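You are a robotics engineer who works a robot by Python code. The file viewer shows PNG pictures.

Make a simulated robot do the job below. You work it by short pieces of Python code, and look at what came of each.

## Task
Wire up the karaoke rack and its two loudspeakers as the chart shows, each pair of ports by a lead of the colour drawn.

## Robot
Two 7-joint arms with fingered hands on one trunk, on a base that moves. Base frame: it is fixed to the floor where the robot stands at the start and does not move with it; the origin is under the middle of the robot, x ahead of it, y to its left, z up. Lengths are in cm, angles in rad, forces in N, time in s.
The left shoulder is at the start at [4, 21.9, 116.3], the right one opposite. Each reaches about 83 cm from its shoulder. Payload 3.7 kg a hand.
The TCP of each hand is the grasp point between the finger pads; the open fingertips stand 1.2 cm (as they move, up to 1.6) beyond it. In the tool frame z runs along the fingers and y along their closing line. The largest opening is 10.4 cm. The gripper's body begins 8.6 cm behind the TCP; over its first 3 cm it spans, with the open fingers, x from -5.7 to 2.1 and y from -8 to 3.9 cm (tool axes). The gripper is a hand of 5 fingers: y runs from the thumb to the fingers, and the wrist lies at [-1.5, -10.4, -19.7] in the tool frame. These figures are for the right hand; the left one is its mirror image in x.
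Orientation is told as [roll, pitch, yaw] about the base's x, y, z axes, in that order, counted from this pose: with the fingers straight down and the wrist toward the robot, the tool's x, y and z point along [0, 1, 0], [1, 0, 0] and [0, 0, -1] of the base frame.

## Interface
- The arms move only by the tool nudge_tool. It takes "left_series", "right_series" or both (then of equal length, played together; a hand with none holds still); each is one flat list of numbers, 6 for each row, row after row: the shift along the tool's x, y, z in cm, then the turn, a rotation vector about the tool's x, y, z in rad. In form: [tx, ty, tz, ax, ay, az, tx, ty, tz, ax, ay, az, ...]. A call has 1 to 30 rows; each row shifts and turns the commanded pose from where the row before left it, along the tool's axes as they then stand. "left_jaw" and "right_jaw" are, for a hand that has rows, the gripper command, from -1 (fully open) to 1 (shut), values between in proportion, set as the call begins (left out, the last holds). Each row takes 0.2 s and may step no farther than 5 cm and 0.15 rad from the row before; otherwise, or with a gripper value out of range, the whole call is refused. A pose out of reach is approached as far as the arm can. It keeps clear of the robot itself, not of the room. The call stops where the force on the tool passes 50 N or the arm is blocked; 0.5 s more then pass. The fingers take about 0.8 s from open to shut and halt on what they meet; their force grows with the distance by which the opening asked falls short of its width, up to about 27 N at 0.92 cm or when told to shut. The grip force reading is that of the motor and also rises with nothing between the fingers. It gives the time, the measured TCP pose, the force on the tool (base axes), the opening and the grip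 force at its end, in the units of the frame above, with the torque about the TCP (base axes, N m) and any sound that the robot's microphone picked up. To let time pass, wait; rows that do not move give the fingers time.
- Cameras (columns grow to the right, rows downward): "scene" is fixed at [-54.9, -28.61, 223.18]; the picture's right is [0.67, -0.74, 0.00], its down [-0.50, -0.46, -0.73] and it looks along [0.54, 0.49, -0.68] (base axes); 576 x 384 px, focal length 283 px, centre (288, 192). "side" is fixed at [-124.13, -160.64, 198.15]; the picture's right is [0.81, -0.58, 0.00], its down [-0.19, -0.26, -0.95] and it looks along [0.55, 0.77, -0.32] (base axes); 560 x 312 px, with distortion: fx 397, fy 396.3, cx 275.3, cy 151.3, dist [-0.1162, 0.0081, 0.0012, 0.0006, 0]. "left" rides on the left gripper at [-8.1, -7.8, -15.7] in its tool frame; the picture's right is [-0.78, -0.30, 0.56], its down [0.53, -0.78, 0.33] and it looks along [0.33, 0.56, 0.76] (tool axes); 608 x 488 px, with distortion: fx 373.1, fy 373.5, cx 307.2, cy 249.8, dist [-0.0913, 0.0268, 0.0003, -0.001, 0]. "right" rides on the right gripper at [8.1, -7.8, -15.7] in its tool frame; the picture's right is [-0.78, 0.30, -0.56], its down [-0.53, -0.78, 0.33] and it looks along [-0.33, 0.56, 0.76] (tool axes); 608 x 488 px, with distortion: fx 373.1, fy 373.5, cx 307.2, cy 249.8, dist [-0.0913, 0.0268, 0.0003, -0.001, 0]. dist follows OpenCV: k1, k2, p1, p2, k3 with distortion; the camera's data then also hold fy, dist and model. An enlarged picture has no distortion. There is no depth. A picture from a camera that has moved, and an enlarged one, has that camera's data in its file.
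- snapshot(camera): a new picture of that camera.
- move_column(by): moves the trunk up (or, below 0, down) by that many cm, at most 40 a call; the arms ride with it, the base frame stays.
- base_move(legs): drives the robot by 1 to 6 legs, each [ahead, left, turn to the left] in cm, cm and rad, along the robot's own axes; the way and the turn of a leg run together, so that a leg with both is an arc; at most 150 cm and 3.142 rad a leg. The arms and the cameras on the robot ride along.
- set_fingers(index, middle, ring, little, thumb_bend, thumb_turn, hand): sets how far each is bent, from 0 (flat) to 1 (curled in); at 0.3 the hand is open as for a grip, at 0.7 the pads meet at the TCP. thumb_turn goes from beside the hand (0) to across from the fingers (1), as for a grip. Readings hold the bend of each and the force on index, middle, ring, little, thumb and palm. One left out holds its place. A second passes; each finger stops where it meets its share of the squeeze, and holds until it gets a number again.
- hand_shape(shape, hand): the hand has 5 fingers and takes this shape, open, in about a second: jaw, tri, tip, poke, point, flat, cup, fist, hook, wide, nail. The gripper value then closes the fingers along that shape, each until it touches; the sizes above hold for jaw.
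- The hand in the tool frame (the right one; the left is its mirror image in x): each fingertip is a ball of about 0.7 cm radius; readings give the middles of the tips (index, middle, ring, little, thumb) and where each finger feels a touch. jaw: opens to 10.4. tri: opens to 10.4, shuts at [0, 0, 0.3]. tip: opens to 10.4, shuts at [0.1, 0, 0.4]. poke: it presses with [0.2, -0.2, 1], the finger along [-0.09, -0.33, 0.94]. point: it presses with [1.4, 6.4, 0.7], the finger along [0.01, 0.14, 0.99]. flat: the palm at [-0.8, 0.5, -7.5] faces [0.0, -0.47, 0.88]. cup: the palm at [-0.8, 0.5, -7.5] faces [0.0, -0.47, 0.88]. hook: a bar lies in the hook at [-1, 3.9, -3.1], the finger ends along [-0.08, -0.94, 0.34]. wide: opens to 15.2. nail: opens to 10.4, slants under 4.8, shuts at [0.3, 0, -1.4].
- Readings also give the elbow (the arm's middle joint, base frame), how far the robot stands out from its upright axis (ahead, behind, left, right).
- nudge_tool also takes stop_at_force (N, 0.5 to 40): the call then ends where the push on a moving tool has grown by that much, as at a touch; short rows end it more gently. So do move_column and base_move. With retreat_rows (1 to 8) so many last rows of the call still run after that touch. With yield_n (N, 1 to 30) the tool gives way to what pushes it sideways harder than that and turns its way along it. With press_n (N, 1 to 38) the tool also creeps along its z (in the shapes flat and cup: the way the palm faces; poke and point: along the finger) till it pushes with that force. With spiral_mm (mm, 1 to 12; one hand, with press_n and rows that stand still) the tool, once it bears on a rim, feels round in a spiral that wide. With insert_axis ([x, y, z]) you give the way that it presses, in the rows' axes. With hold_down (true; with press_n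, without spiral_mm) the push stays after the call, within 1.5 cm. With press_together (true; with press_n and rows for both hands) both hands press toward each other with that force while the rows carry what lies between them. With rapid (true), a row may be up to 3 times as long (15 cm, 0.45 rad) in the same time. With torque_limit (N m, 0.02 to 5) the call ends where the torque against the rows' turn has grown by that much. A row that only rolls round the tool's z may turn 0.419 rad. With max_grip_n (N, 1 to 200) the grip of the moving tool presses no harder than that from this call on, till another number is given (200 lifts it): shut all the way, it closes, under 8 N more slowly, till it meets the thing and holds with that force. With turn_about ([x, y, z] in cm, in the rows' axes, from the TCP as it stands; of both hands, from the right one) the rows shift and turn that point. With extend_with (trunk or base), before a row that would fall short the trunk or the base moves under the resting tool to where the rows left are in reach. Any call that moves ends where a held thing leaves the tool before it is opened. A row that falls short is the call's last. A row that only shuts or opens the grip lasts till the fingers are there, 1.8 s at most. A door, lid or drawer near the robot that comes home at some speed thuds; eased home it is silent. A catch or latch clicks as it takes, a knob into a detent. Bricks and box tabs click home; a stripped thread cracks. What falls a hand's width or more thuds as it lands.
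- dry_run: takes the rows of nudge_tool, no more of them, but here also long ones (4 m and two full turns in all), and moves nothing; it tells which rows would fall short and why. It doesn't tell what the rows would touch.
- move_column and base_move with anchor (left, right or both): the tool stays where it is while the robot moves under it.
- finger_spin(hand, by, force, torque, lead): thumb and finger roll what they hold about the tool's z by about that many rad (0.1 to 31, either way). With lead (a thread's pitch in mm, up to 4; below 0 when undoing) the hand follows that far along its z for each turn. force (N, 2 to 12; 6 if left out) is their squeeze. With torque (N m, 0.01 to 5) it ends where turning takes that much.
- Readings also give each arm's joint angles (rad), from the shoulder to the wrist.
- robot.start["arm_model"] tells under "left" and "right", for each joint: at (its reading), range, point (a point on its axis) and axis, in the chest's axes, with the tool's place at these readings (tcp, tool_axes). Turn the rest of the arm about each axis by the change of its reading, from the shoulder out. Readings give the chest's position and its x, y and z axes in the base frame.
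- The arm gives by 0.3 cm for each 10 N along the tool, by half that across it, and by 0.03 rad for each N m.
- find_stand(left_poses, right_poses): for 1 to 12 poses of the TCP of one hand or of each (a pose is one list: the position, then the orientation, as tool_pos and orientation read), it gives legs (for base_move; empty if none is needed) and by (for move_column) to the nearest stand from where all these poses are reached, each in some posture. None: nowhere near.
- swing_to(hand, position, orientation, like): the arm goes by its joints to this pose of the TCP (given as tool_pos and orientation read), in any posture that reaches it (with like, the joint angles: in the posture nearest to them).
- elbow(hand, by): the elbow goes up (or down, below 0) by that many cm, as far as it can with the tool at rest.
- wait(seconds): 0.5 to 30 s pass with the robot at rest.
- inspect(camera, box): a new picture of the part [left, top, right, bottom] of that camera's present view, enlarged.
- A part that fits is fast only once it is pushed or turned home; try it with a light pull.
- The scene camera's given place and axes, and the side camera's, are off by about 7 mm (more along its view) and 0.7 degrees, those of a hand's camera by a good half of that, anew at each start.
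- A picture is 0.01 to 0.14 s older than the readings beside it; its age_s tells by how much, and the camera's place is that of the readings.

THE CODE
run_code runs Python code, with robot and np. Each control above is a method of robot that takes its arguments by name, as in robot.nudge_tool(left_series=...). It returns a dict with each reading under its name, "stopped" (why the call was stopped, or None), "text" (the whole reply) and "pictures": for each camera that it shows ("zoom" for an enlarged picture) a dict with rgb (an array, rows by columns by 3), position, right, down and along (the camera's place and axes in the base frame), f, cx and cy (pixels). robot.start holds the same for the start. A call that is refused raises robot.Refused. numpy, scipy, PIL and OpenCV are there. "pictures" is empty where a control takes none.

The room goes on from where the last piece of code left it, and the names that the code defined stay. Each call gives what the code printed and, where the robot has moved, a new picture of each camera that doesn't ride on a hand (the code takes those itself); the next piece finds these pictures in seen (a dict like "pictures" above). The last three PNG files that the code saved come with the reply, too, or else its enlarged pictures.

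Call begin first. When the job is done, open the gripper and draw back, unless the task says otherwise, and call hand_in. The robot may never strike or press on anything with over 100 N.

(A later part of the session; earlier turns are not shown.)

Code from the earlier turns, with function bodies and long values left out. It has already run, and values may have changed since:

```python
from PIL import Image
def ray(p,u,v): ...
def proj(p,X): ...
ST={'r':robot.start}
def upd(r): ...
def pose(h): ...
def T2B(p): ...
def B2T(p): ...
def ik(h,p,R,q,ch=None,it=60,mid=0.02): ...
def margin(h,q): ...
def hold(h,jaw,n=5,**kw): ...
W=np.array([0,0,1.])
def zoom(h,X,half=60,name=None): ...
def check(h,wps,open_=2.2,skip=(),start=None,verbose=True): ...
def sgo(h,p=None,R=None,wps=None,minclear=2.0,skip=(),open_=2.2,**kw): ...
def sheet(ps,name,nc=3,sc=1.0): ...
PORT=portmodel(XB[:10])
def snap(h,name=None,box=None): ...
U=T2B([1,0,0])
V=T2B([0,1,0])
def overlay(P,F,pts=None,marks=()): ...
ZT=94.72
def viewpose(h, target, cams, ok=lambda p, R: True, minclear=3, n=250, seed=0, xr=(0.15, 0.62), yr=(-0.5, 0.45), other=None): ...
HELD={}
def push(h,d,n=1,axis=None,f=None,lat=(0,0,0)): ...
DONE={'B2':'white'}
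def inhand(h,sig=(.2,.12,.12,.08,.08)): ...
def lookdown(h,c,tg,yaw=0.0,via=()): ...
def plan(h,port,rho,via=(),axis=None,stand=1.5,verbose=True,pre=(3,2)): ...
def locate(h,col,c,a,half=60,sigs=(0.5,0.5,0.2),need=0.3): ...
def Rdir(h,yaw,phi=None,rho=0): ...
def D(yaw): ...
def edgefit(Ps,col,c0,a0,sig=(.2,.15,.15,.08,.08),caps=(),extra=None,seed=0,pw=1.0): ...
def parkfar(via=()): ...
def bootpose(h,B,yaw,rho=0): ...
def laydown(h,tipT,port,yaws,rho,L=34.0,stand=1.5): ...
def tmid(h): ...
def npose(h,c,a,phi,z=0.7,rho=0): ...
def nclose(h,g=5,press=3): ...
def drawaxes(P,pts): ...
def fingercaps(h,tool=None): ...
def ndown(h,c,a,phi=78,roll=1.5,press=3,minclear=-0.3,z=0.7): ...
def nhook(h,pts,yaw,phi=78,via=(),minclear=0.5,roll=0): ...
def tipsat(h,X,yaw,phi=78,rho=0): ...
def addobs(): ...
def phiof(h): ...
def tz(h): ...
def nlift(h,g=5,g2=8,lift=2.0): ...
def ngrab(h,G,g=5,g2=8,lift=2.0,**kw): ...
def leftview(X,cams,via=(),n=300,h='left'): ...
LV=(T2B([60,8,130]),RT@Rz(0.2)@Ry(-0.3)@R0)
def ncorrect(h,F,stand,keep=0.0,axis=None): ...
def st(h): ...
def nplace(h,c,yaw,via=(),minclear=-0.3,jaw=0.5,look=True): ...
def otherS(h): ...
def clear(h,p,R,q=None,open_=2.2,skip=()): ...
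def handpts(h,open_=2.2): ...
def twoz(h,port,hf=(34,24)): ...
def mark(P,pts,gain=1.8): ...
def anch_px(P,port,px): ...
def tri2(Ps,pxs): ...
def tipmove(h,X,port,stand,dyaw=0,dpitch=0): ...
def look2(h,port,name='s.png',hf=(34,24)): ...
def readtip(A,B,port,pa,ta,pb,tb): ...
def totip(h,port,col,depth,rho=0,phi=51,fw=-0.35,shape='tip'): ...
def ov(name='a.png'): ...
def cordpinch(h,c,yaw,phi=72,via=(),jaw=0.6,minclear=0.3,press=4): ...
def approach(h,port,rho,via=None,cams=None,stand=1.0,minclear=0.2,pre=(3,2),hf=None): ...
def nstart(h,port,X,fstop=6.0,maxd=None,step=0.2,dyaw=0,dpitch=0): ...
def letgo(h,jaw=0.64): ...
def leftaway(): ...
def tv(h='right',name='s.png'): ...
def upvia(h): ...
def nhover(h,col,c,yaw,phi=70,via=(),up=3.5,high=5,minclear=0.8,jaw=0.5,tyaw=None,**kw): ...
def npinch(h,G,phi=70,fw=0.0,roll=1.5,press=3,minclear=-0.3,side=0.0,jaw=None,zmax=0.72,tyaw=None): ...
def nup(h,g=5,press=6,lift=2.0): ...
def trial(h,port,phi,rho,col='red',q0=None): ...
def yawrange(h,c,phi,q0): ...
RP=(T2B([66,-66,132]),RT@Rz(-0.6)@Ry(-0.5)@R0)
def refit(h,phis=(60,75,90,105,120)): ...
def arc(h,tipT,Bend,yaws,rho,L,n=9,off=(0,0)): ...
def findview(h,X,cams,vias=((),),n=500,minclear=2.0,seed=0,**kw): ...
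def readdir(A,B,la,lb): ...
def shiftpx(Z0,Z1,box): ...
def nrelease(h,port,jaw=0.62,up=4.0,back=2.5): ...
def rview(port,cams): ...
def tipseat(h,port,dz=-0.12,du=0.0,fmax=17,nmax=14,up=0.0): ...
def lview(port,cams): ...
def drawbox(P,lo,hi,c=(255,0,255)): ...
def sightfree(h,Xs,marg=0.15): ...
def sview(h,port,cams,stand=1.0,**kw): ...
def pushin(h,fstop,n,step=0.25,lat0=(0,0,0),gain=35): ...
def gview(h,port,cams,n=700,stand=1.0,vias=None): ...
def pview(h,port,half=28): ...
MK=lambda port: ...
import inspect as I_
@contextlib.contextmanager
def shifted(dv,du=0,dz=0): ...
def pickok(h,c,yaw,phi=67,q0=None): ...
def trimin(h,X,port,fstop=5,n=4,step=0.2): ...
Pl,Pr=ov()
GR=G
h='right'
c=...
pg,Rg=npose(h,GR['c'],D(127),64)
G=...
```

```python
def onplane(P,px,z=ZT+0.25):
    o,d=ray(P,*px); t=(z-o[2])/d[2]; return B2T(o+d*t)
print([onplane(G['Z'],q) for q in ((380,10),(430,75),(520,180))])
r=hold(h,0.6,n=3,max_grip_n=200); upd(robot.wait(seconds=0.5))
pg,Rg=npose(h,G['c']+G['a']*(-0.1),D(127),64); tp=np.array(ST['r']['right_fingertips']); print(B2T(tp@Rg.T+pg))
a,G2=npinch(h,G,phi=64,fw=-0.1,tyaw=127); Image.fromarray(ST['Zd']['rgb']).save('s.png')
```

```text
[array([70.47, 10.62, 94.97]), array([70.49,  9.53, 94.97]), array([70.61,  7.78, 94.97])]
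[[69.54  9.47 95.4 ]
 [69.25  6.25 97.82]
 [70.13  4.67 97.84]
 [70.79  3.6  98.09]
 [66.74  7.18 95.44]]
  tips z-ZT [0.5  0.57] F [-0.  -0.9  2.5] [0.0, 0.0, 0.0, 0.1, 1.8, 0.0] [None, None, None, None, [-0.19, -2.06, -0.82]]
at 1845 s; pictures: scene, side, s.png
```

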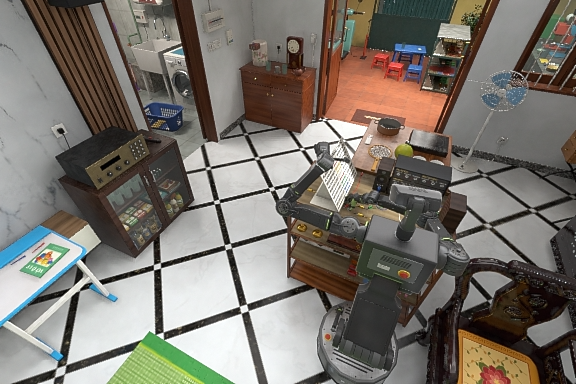

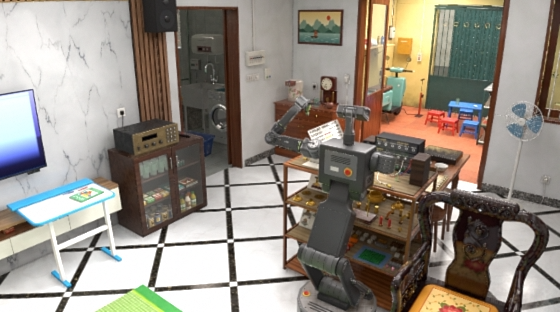

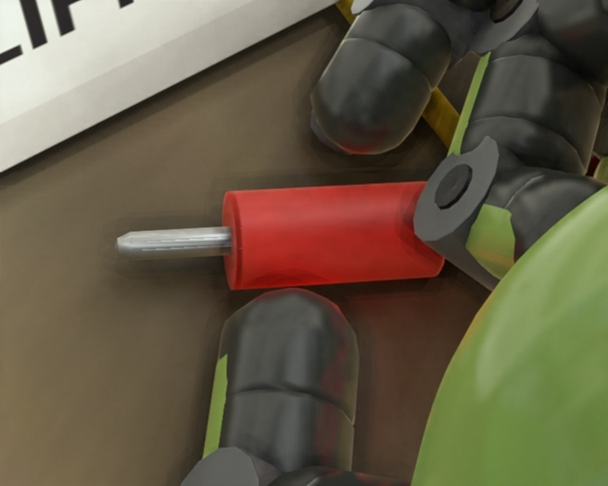

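```python
F=nup(h,g=16,press=6); sheet([snap(h),overlay(F['Z'],F)],'s.png',nc=2)
```

```text
closed  [13.9, 0.0, 0.0, 0.1, 18.7, 0.0] 0.66 [0.48 0.55]
  held 6.6 6.4 ct [ 0.27 -0.13 -1.33] at [ 0.88 -0.12  0.45] [(0.43, 85)] tips [0.37, 0.91, -1.34] [0.13, -1.32, -1.43]
  phi 62.8 [0.04 0.04]
   6.6 6.4 [0.37, 0.91, -1.34] [0.13, -1.32, -1.43] F [-0.1  0.1 -0.2] gf 7.7 w 0.52 [0.75, 1.0, 1.0, 1.0, 0.5, 1.0]
at 1849 s; pictures: scene, side, s.png
```

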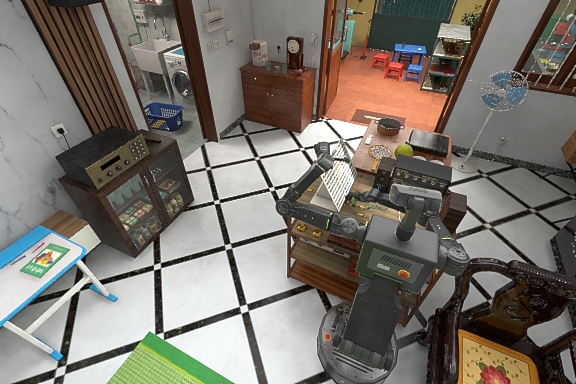

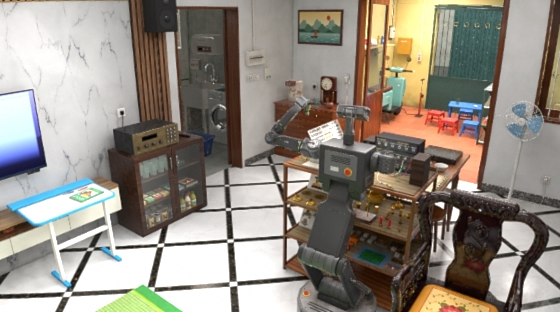

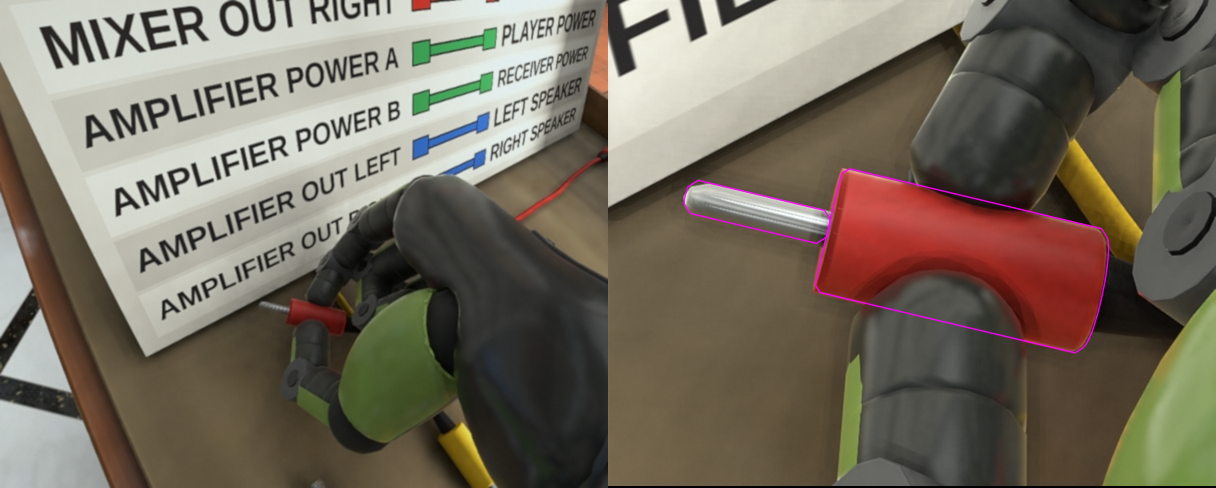

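```python
via=[bootpose(h,[70,4,104],125),bootpose(h,[73,1,116],115),bootpose(h,[74,-1,128],110),bootpose(h,[72,-4,135],105),bootpose(h,[69,-12,136],95)]
check(h,via,open_=1.3,skip=('tips',))
sgo(h,wps=via,minclear=1.0,skip=('tips',),open_=1.3,step=1.2,astep=0.05,quiet=True); upd(robot.wait(seconds=1.0)); st(h)
S=robot.inspect(camera='scene',box=[340,150,470,240])['pictures']['zoom']; sheet([snap(h),snap('left'),S],'s.png',nc=3)
```

```text
check right clear (5.0, 'chart', 'hand', 3) margin 0.19 err 0.00 q [ 2.27  0.15 -1.46  1.44 -1.51  1.35 -1.52]
   5.7 5.2 [0.37, 0.91, -1.34] [0.33, -1.32, -1.54] F [ 0.1  0.1 -0.3] gf 7.2 w 0.48 [0.75, 1.0, 1.0, 1.0, 0.5, 1.0]
at 1860 s; pictures: scene, side, s.png
```

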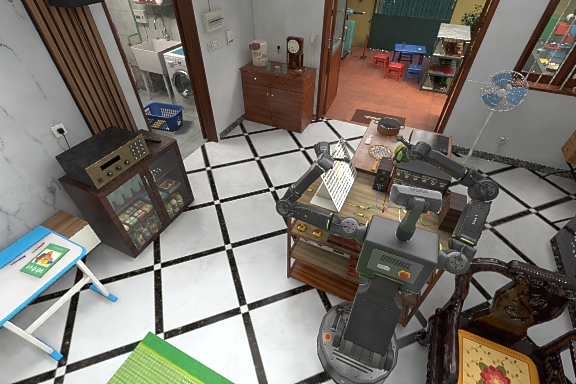

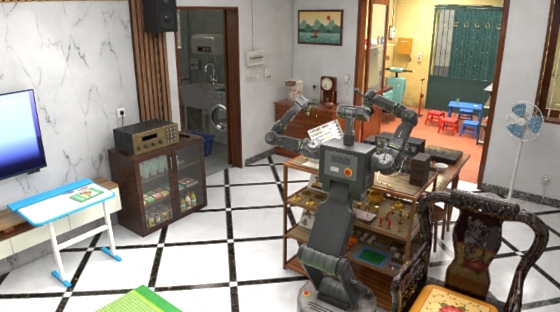

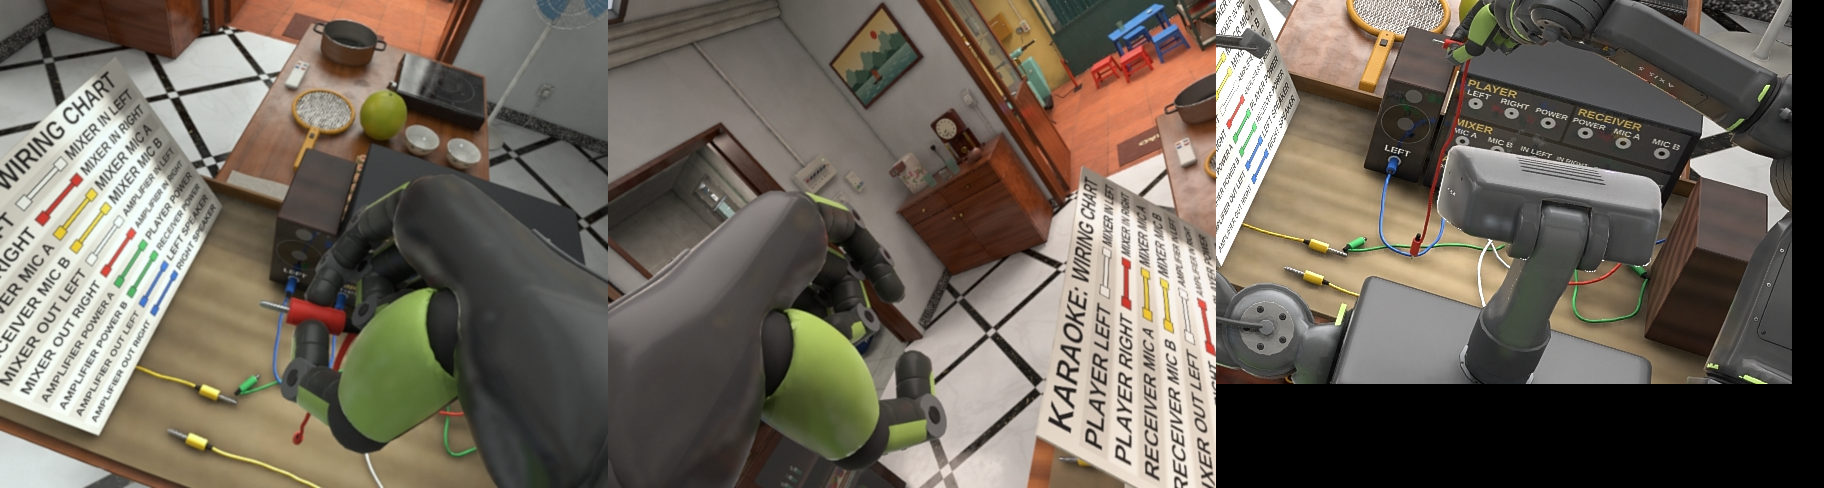

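```python
wps=arc(h,(67.5,-44),(72,-20,111),(70,55),0,33.9,n=9)
via=[bootpose(h,[68,-28,135],80),bootpose(h,[67.5,-44,133],70)]
check(h,via+wps,open_=1.3,skip=('tips',))
sgo(h,wps=via,minclear=1.0,skip=('tips',),open_=1.3,step=1.2,astep=0.05,quiet=True); upd(robot.wait(seconds=2.0))
Pl=lookdown('left',[62,-5,125.],[68,-42,100],-0.5,via=[LV]); Pr=snap(h)
sheet([Pl,Pr],'s.png',nc=2)
print([proj(Pl,T2B([67.5,-44,z])) for z in (95,99,103)] if 'proj' in globals() else '')
```

```text
span 29.1
check right clear (13.4, 'pM3', 'hand', 4) margin 0.41 err 0.00 q [ 2.05  0.13 -1.89  1.85 -1.93  1.46 -0.48]
Traceback (most recent call last):
  File "code276", line 5, in <module>
    Pl=lookdown('left',[62,-5,125.],[68,-42,100],-0.5,via=[LV]); Pr=snap(h)
  File "code82", line 7, in lookdown
    p,R=campose(h,T2B(c),T2B(tg),Rnear=RT@Rz(yaw)@R0); sgo(h,wps=list(via)+[(p,R)],quiet=True); upd(robot.wait(seconds=0.5)); return snap(h)
                                                       ~~~^^^^^^^^^^^^^^^^^^^^^^^^^^^^^^^^^^^^
  File "code32", line 50, in sgo
    if c['clear'][0]<minclear or c['err']>0.5: raise RuntimeError('unsafe path %s %s margin %.2f err %.2f q %s'%(h,c['clear'],c['margin'],c['err'],c['end'][2]))
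                                               ^^^^^^^^^^^^^^^^^^^^^^^^^^^^^^^^^^^^^^^^^^^^^^^^^^^^^^^^^^^^^^^^^^^^^^^^^^^^^^^^^^^^^^^^^^^^^^^^^^^^^^^^^^^^^^^^^
RuntimeError: unsafe path left (4.4, 'chart', 'arm', 59) margin 0.02 err 3.13 q [ 0.76  0.37 -0.33  1.76 -1.38  1.56 -2.98]
at 1873 s; pictures: scene, side
```

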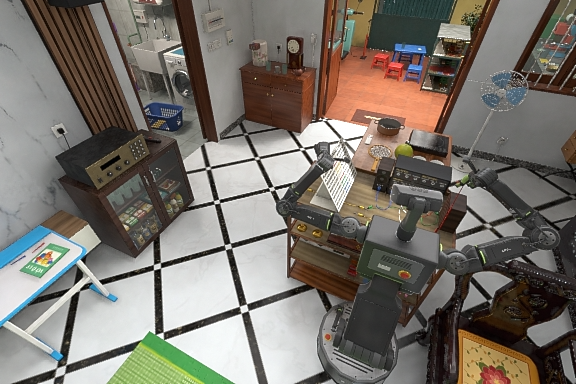

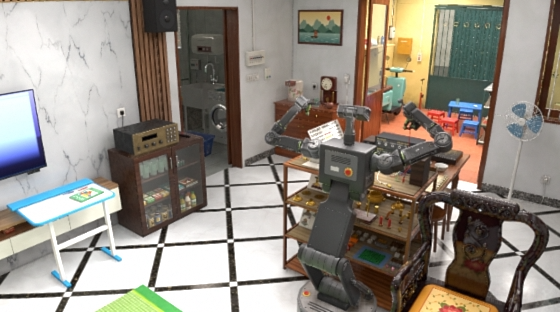

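```python
Pl=lookdown('left',[64,-3,130.],[72,-30,100],-0.3,via=[LV]); Pr=snap(h)
sheet([mark(Pl,[(T2B([67.5,-44,z]),(0,255,255)) for z in (95,99,103)],1.0),mark(Pr,[(T2B([67.5,-44,z]),(0,255,255)) for z in (95,99,103)],1.0)],'s.png',nc=2)
```

```text
at 1881 s; pictures: scene, side, s.png
```

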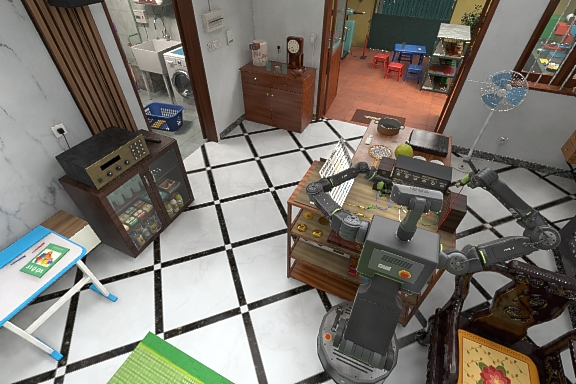

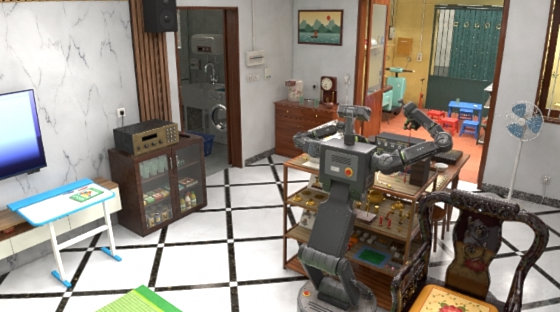

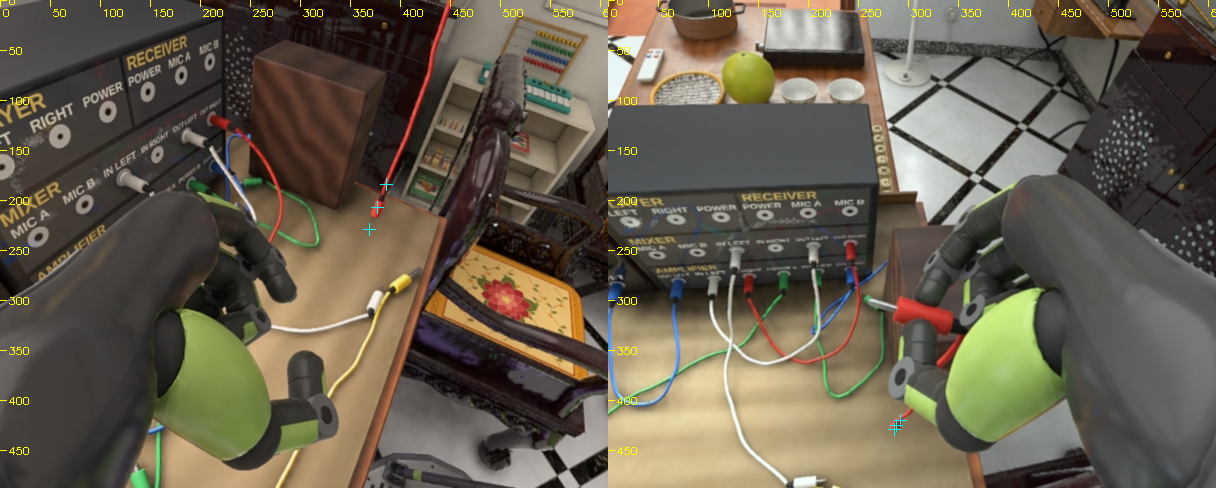

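```python
Z0=zoom('left',T2B([67.5,-44,97]),45)
wps=arc(h,(67.5,-44),(72,-21,112),(70,55),0,36.2,n=10)
sgo(h,wps=wps[:4],minclear=1.0,skip=('tips',),open_=1.3,step=1.0,astep=0.05,quiet=True); upd(robot.wait(seconds=0.7))
Z1=zoom('left',T2B([67.5,-42,97]),60); print([B2T(w[0]) for w in wps])
sheet([mark(Z0,[(T2B([67.5,-44,z]),(0,255,255)) for z in (95,99,103)],1.0),mark(Z1,[(T2B([67.5,-44,z]),(0,255,255)) for z in (95,99,103)],1.0),snap(h)],'s.png',nc=3)
```

```text
span 28.9
[array([ 68.54, -41.66, 130.01]), array([ 69.32, -38.05, 129.  ]), array([ 70.06, -34.64, 127.62]), array([ 70.75, -31.48, 125.9 ]), array([ 71.39, -28.59, 123.88]), array([ 71.96, -26.01, 121.6 ]), array([ 72.48, -23.74, 119.1 ]), array([ 72.92, -21.81, 116.42]), array([ 73.3 , -20.24, 113.6 ]), array([ 73.61, -19.01, 110.69])]
at 1885 s; pictures: scene, side, s.png
```

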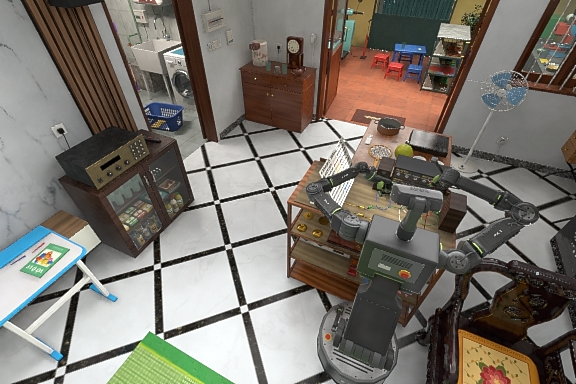

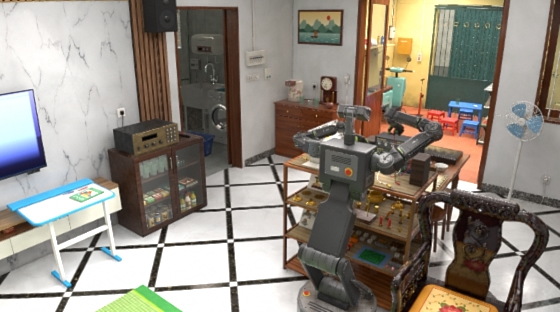

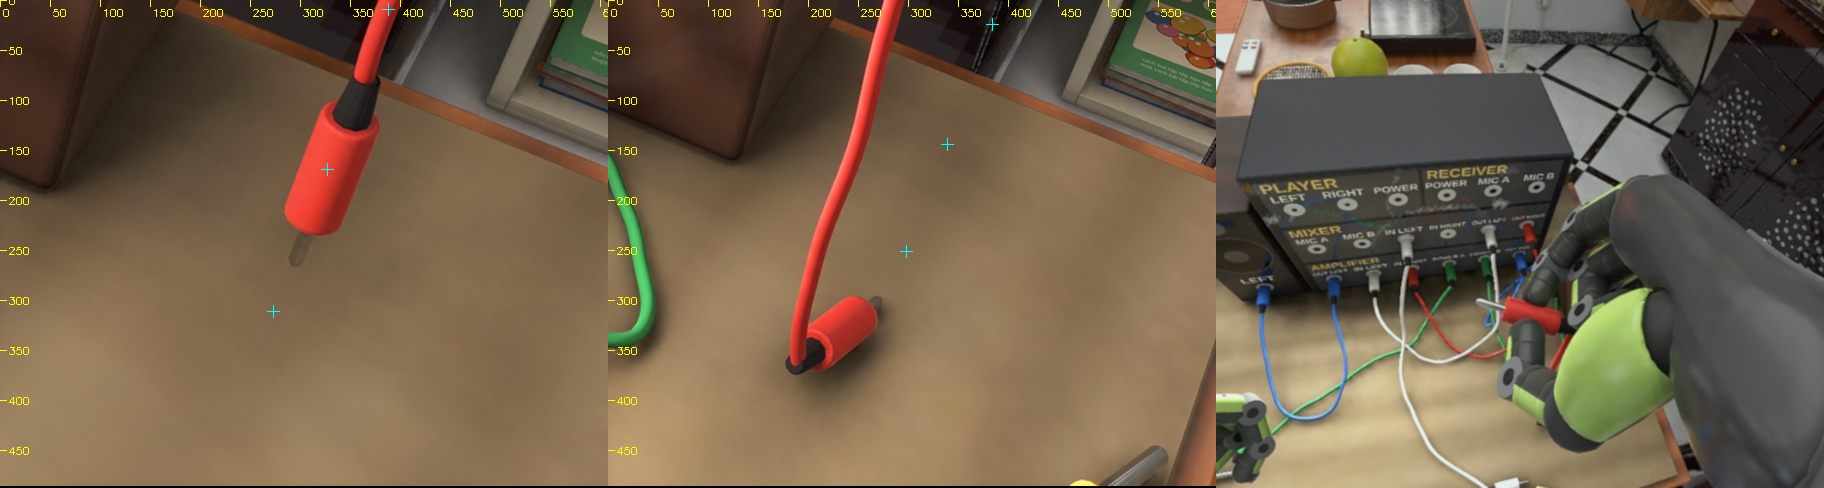

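```python
pl,Rl=pose('left'); sgo('left',*LV,quiet=True)
via=wps[4:7]+[bootpose(h,[74.5,-26,116],35),bootpose(h,[77,-29,113],10)]
sgo(h,wps=via,minclear=1.0,skip=('tips',),open_=1.3,step=1.2,astep=0.06,quiet=True); upd(robot.wait(seconds=0.5)); st(h)
P=snap(h); F=inhand(h,sig=(.1,.05,.05,.06,.06)); print(phiof(h)); sheet([P,overlay(F['Z'],F)],'s.png',nc=2)
for rho in (-5,0,3): plan(h,'M4',rho,via=[],stand=1.1)
```

```text
6.5 6.3 [0.45, 0.85, -1.33] [0.25, -1.25, -1.56] F [-0.5  0.1 -0.5] gf 6.7 w 0.48 [0.75, 1.0, 1.0, 1.0, 0.5, 1.0]
  held 6.5 6.3 ct [ 0.26 -0.08 -1.21] at [ 0.94 -0.14  0.32] [(0.47, 82)] tips [0.45, 0.85, -1.33] [0.25, -1.25, -1.56]
71.45124784499086
check right clear (0.2, 'pM3', 'hand', 11) margin 0.09 err 0.00 q [ 1.62 -0.31 -1.97  0.33 -1.9   1.78 -0.76]
check right clear (0.3, 'rack', 'hand', 10) margin 0.18 err 0.00 q [ 1.67 -0.22 -1.96  0.48 -1.82  1.76 -0.68]
check right clear (0.3, 'rack', 'hand', 10) margin 0.23 err 0.00 q [ 1.69 -0.17 -1.95  0.55 -1.77  1.74 -0.65]
at 1894 s; pictures: scene, side, s.png
```

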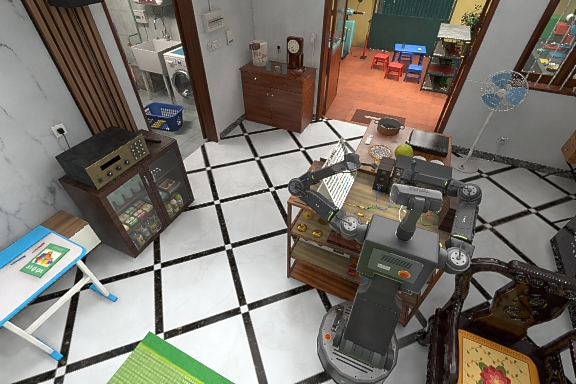

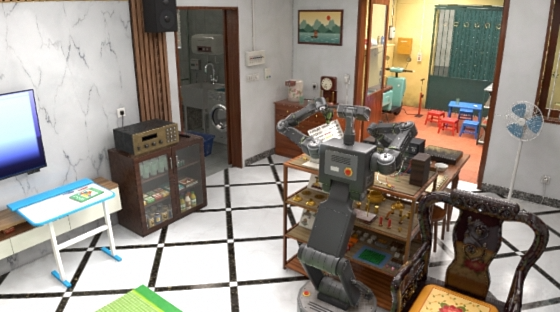

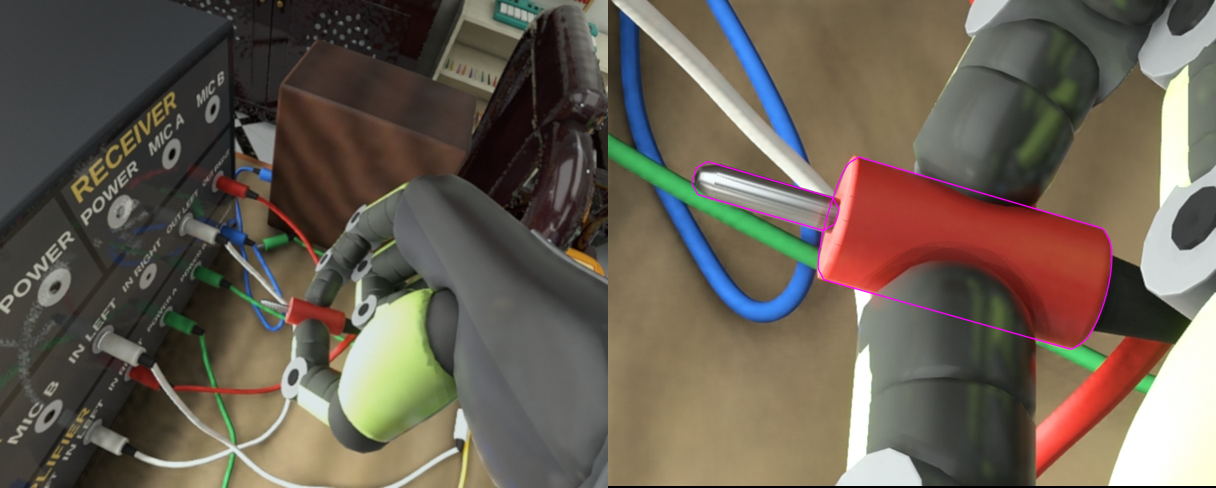

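```python
ph=np.radians(70); at=np.array([np.sin(ph),-0.09,np.cos(ph)]); HELD[h]=('red',np.array([0.33,-0.19,-1.35]),at/np.linalg.norm(at))
wps,c=plan(h,'M4',0,via=[],stand=1.2)
sgo(h,wps=wps,minclear=0.2,skip=('tips',),open_=1.3,step=1.2,astep=0.07,quiet=True); upd(robot.wait(seconds=0.5)); st(h)
ok=sview('left','M4',[[80,-4,116],[76,-4,114],[82,-2,120],[72,-4,114],[78,-3,118]],n=1000)
A,B=look2(h,'M4',hf=(40,26))
```

```text
check right clear (0.5, 'rack', 'hand', 9) margin 0.25 err 0.00 q [ 1.7  -0.15 -1.97  0.64 -1.81  1.73 -0.62]
   7.5 7.0 [0.45, 0.85, -1.33] [0.25, -1.25, -1.56] F [ 0.2 -0.3 -0.3] gf 7.3 w 0.53 [0.75, 1.0, 1.0, 1.0, 0.5, 1.0]
  candidates 18
  cam [ 81.64  -2.7  123.28] tcp [ 79.89 -12.27 106.96]
None None
at 1901 s; pictures: scene, side, s.png
```

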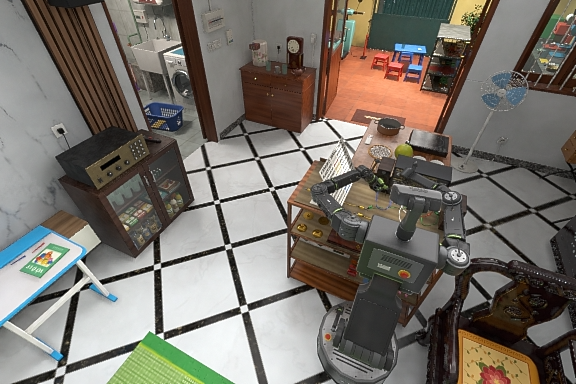

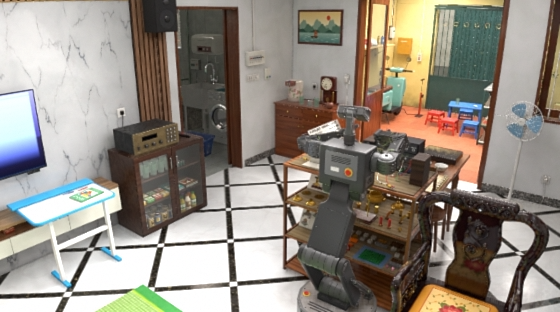

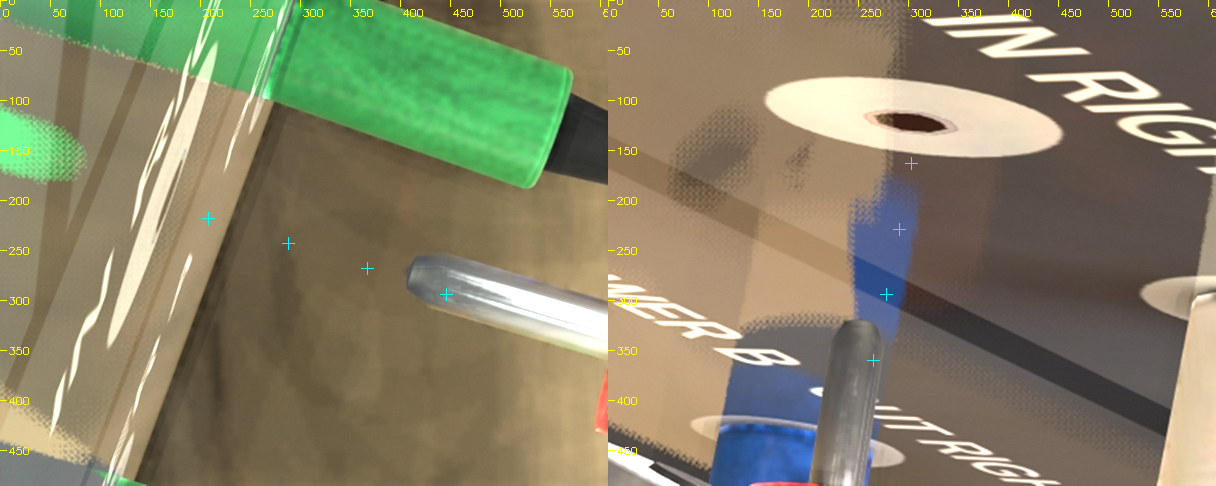

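```python
X=readtip(A,B,'M4',(171,198),(408,273),(303,123),(253,324)); y,pt=readdir(A,B,[(408,273),(600,330)],[(253,324),(228,482)])
```

```text
tip-port [-1.5  -0.07 -0.14] [0.011, 0.011] pinch->tip yaw -1.1 pitch -5.7
  dir yaw 0.7 pitch -1.5 (planes 33 deg apart)
at 1901 s; pictures: none, as the robot has not moved
```

```python
r=tipmove(h,X,'M4',0.55,0,3); st(h); A,B=look2(h,'M4',hf=(40,26))
p,R=pose(h); print(clear(h,p+U*1.95,R,np.array(ST['r']['right_joint angles']),1.3,('tips',)))
```

```text
7.6 7.2 [0.45, 0.85, -1.33] [0.25, -1.25, -1.56] F [ 0.2  0.1 -0.3] gf 7.3 w 0.53 [0.75, 1.0, 1.0, 1.0, 0.5, 1.0]
None None
(0.2, 'rack', 'hand', 9)
at 1902 s; pictures: scene, side, s.png
```

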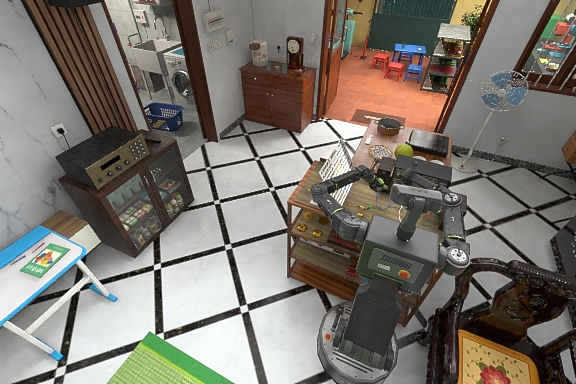

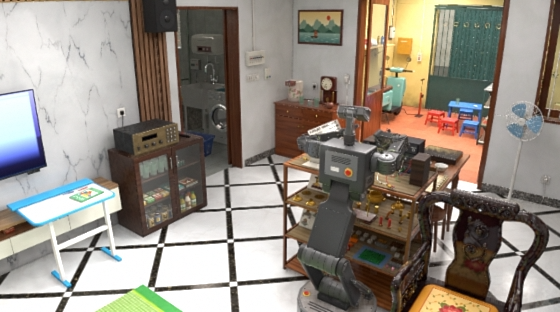

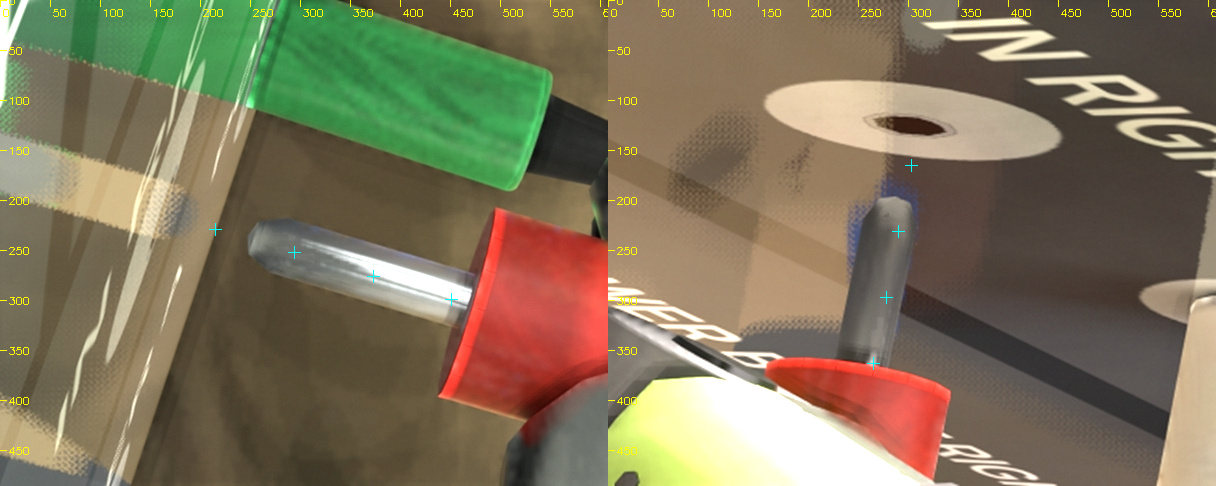

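```python
X=readtip(A,B,'M4',(164,215),(250,238),(303,126),(285,200))
r=trimin(h,X,'M4'); A,B=look2(h,'M4',hf=(40,26))
```

```text
tip-port [-0.54 -0.05 -0.06] [0.008, 0.008] pinch->tip yaw -0.8 pitch -2.1
  trim [0.   0.05 0.06] 0.54
  push 0.42  uvz [ 88.38 -30.21 103.9 ] F [ 0.2  0.5 -0.4] T [-0.01  0.01 -0.03] fing 7.6 7.2  
  push 0.20  uvz [ 88.54 -30.15 103.98] F [ 0.3 -0.1 -0.3] T [-0.01  0.03 -0.03] fing 7.2 6.7  
  push 0.20  uvz [ 88.68 -30.02 103.87] F [-1.   0.2 -0.5] T [-0.01 -0.04  0.01] fing 6.8 6.9  
  push 0.20  uvz [ 88.85 -30.22 103.92] F [-2.2  0.4 -0.4] T [-0.    0.03  0.02] fing 10.3 10.0  
  push 0.20  uvz [ 88.97 -30.06 103.74] F [-3.2  0.1 -0.1] T [-0.02 -0.    0.03] fing 13.0 13.0  
   13.0 13.0 [0.38, 0.87, -1.31] [0.28, -1.24, -1.53] F [-3.2  0.1 -0.1] gf 15.6 w 0.49 [0.75, 1.0, 1.0, 1.0, 0.5, 1.0]
None None
at 1908 s; pictures: scene, side, s.png
```

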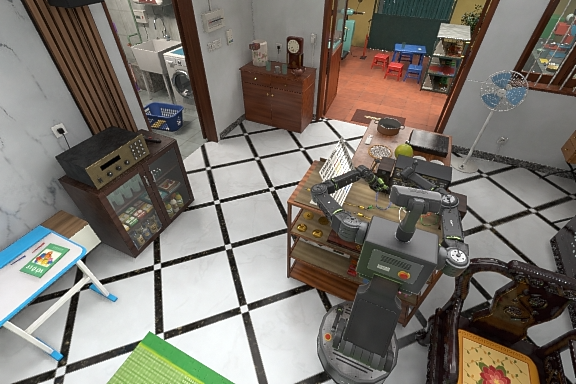

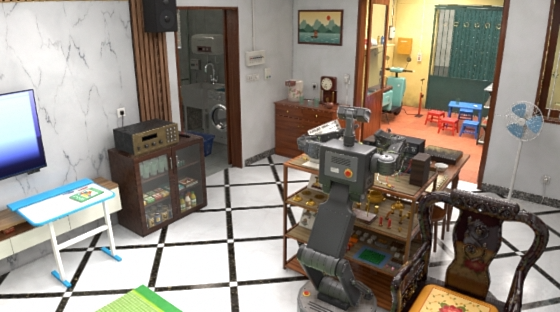

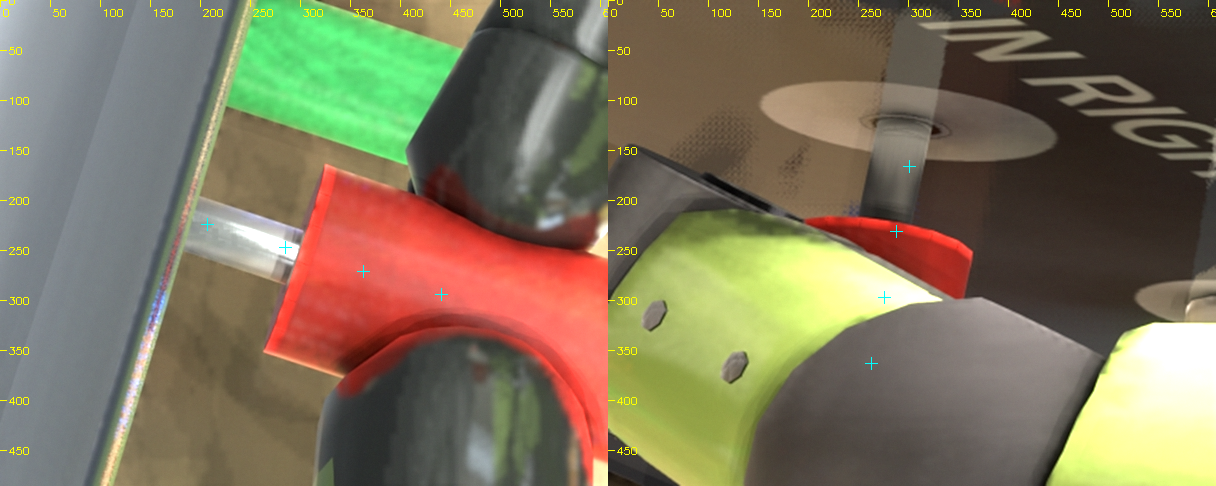

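```python
r=hold(h,1,n=2,max_grip_n=18); upd(robot.wait(seconds=0.5))
r=pushin(h,14,7,step=0.22); A,B=look2(h,'M4',hf=(40,36))
```

```text
push 0.22  uvz [ 89.28 -30.12 103.9 ] F [-2.7  0.5 -0.6] T [ 0.02 -0.01  0.05] fing 15.5 15.3  
  push 0.22  uvz [ 89.31 -30.15 103.86] F [-5.1  0.2 -0.7] T [ 0.   -0.05  0.  ] fing 16.4 15.1  
  push 0.22  uvz [ 89.5  -30.22 103.85] F [-7.6  0.3 -0.8] T [ 0.02 -0.08  0.  ] fing 16.9 15.3  
  push 0.22  uvz [ 89.66 -30.13 103.78] F [-10.2   0.3  -0.4] T [-0.02 -0.1   0.  ] fing 17.3 15.8  
  push 0.22  uvz [ 89.98 -30.14 103.99] F [-7.2 -0.5 -1.1] T [-0.01 -0.1   0.  ] fing 17.6 15.6 ['heard: snap'] 
   17.6 15.6 [0.31, 0.86, -1.3] [0.17, -1.15, -1.61] F [-7.2 -0.5 -1.1] gf 18.5 w 0.48 [0.75, 1.0, 1.0, 1.0, 0.5, 1.0]
None None
at 1915 s; pictures: scene, side, s.png
```

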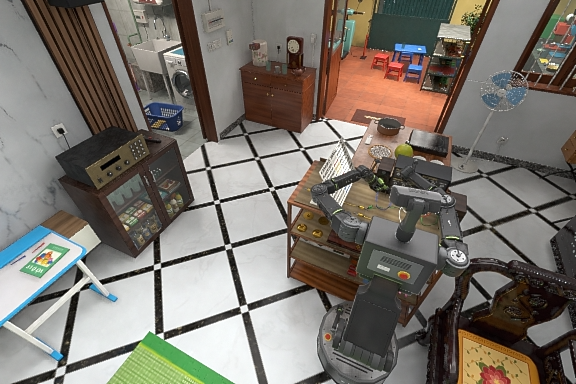

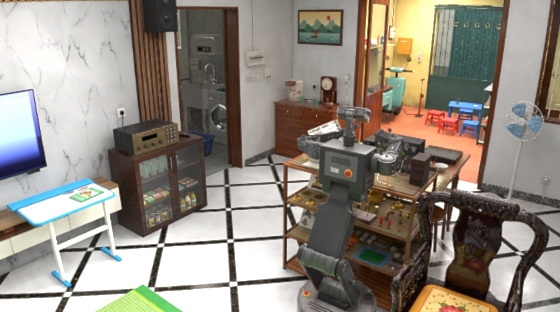

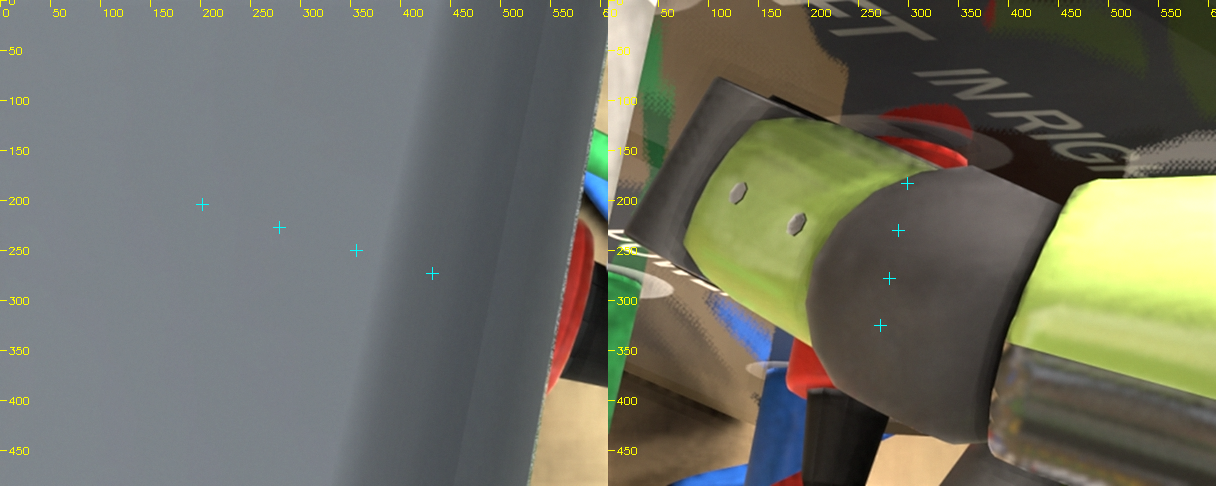

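```python
r=push(h,0.08); nrelease(h,'M4',jaw=0.68); print(DONE)
Zs=zoom('left',PORT['M4']-U*1.2,90)
pl,Rl=pose('left'); sgo('left',wps=[(pl+V*4+W*7-U*7,Rl)],quiet=True)
Pl,Pr=ov(); sheet([Zs,Pl,Pr],'s.png',nc=3)
```

```text
push 0.08  uvz [ 89.98 -30.14 103.99] F [-7.6 -0.7 -0.6] T [ 0.02 -0.1   0.04] fing 17.4 15.6  
  pull test 2.5 N 17.3
{'B2': 'white', 'SR': 'blue', 'B6': 'blue', 'B5': 'green', 'B4': 'green', 'B3': 'red', 'SL': 'blue', 'B1': 'blue', 'M6': 'red', 'M5': 'white', 'M3': 'white', 'M4': 'red'}
at 1931 s; pictures: scene, side, a.png, s.png
```

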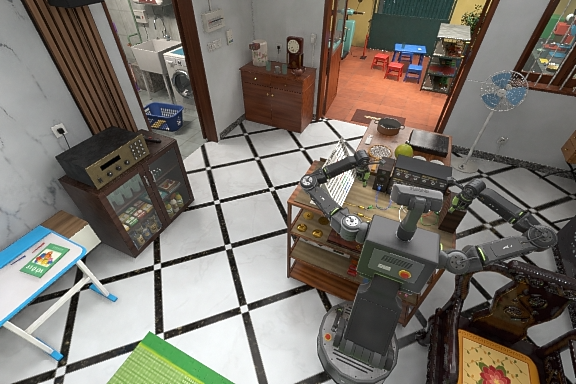

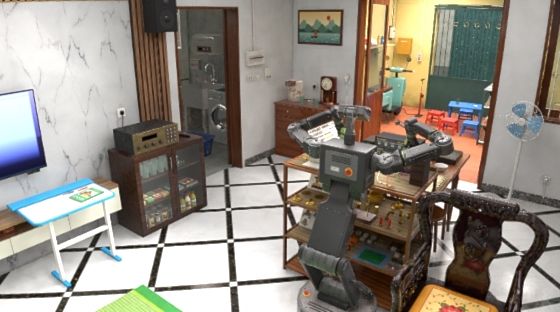

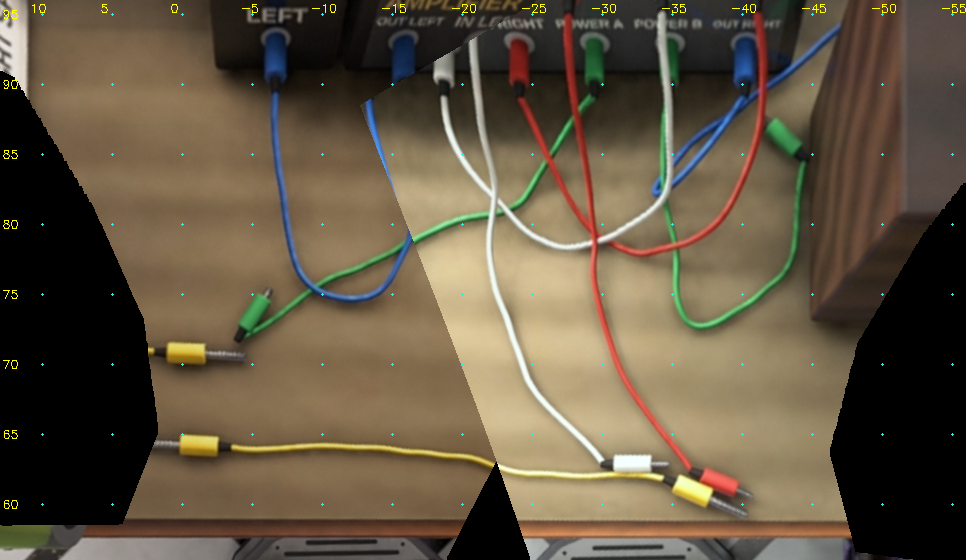

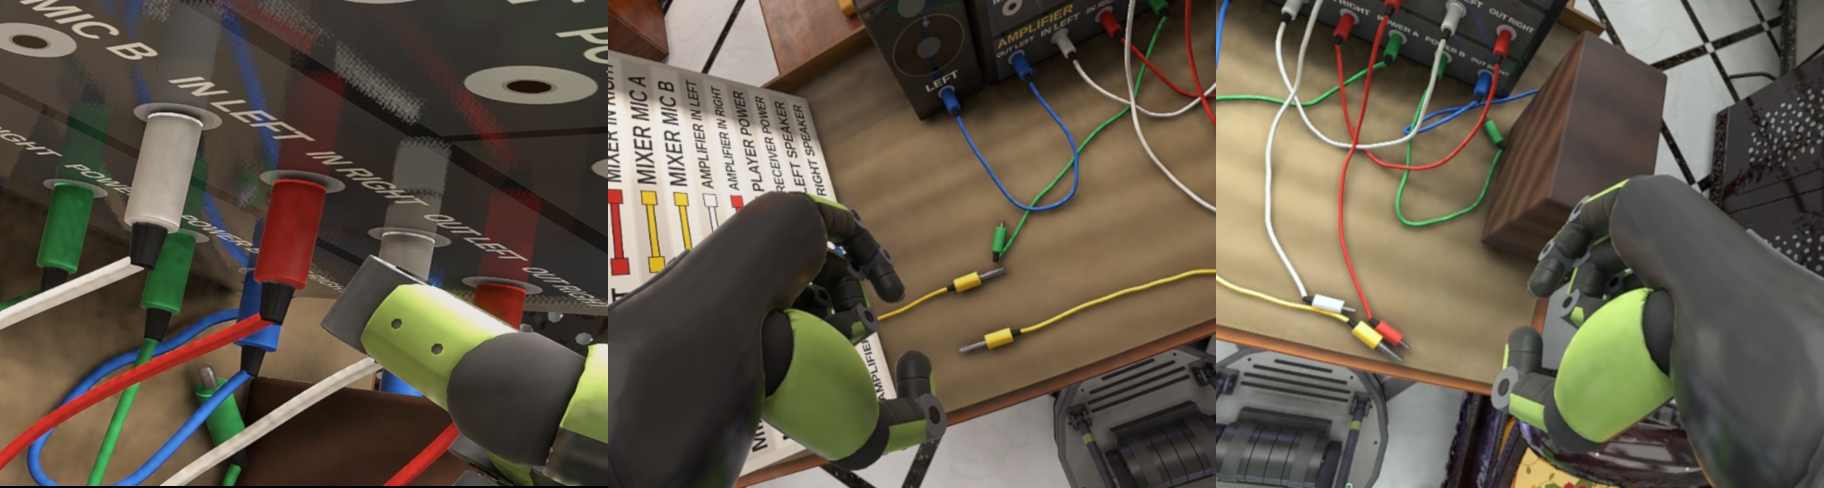

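```python
sgo('right',*RP,quiet=True)
print([(y,)+pickok('left',(64.3,-1.2),y,64) for y in (90,80,70,62,55)])
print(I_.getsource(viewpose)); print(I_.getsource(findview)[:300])
ok=findview('left',T2B([66,13,95.5]),[[48,14,104],[46,16,108],[48,18,102]],vias=((),[(T2B([56,10,125]),None)]),n=600,minclear=3)
if ok:
    P=snap('left'); Z=zoom('left',T2B([65,13,95.5]),90); sheet([P,Z],'s.png',nc=2)
```

```text
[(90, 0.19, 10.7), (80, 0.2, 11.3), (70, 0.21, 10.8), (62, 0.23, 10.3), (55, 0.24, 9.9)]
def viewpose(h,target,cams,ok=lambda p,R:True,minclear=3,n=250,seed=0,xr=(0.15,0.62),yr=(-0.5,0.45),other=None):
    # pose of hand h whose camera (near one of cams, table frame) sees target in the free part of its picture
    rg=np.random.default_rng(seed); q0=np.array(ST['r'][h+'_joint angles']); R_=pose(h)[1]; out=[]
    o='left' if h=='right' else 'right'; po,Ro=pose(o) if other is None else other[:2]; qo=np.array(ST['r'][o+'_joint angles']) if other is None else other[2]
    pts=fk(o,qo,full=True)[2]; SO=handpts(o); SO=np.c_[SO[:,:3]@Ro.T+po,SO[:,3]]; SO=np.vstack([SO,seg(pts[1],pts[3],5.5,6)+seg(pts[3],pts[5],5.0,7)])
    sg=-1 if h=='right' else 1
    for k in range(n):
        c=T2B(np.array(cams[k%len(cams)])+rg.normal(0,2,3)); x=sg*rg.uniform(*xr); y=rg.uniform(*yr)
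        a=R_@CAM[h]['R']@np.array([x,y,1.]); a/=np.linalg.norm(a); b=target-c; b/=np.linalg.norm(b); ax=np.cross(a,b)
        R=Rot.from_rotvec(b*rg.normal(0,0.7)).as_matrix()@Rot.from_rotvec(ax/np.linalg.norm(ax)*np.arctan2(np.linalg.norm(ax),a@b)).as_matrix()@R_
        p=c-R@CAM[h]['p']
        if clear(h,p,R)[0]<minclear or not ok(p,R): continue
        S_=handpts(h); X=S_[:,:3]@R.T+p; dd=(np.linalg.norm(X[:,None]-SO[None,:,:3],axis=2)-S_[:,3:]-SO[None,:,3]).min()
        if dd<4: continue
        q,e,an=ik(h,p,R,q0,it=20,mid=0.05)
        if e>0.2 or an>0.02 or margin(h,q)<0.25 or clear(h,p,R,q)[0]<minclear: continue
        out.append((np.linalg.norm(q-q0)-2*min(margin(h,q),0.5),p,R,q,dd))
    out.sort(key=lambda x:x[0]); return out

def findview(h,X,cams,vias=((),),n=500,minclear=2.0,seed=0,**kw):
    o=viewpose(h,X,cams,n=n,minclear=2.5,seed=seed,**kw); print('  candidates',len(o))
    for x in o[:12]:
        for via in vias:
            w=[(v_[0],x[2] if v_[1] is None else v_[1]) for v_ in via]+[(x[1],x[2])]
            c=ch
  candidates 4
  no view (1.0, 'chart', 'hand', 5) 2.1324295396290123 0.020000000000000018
at 1933 s; pictures: scene, side
```

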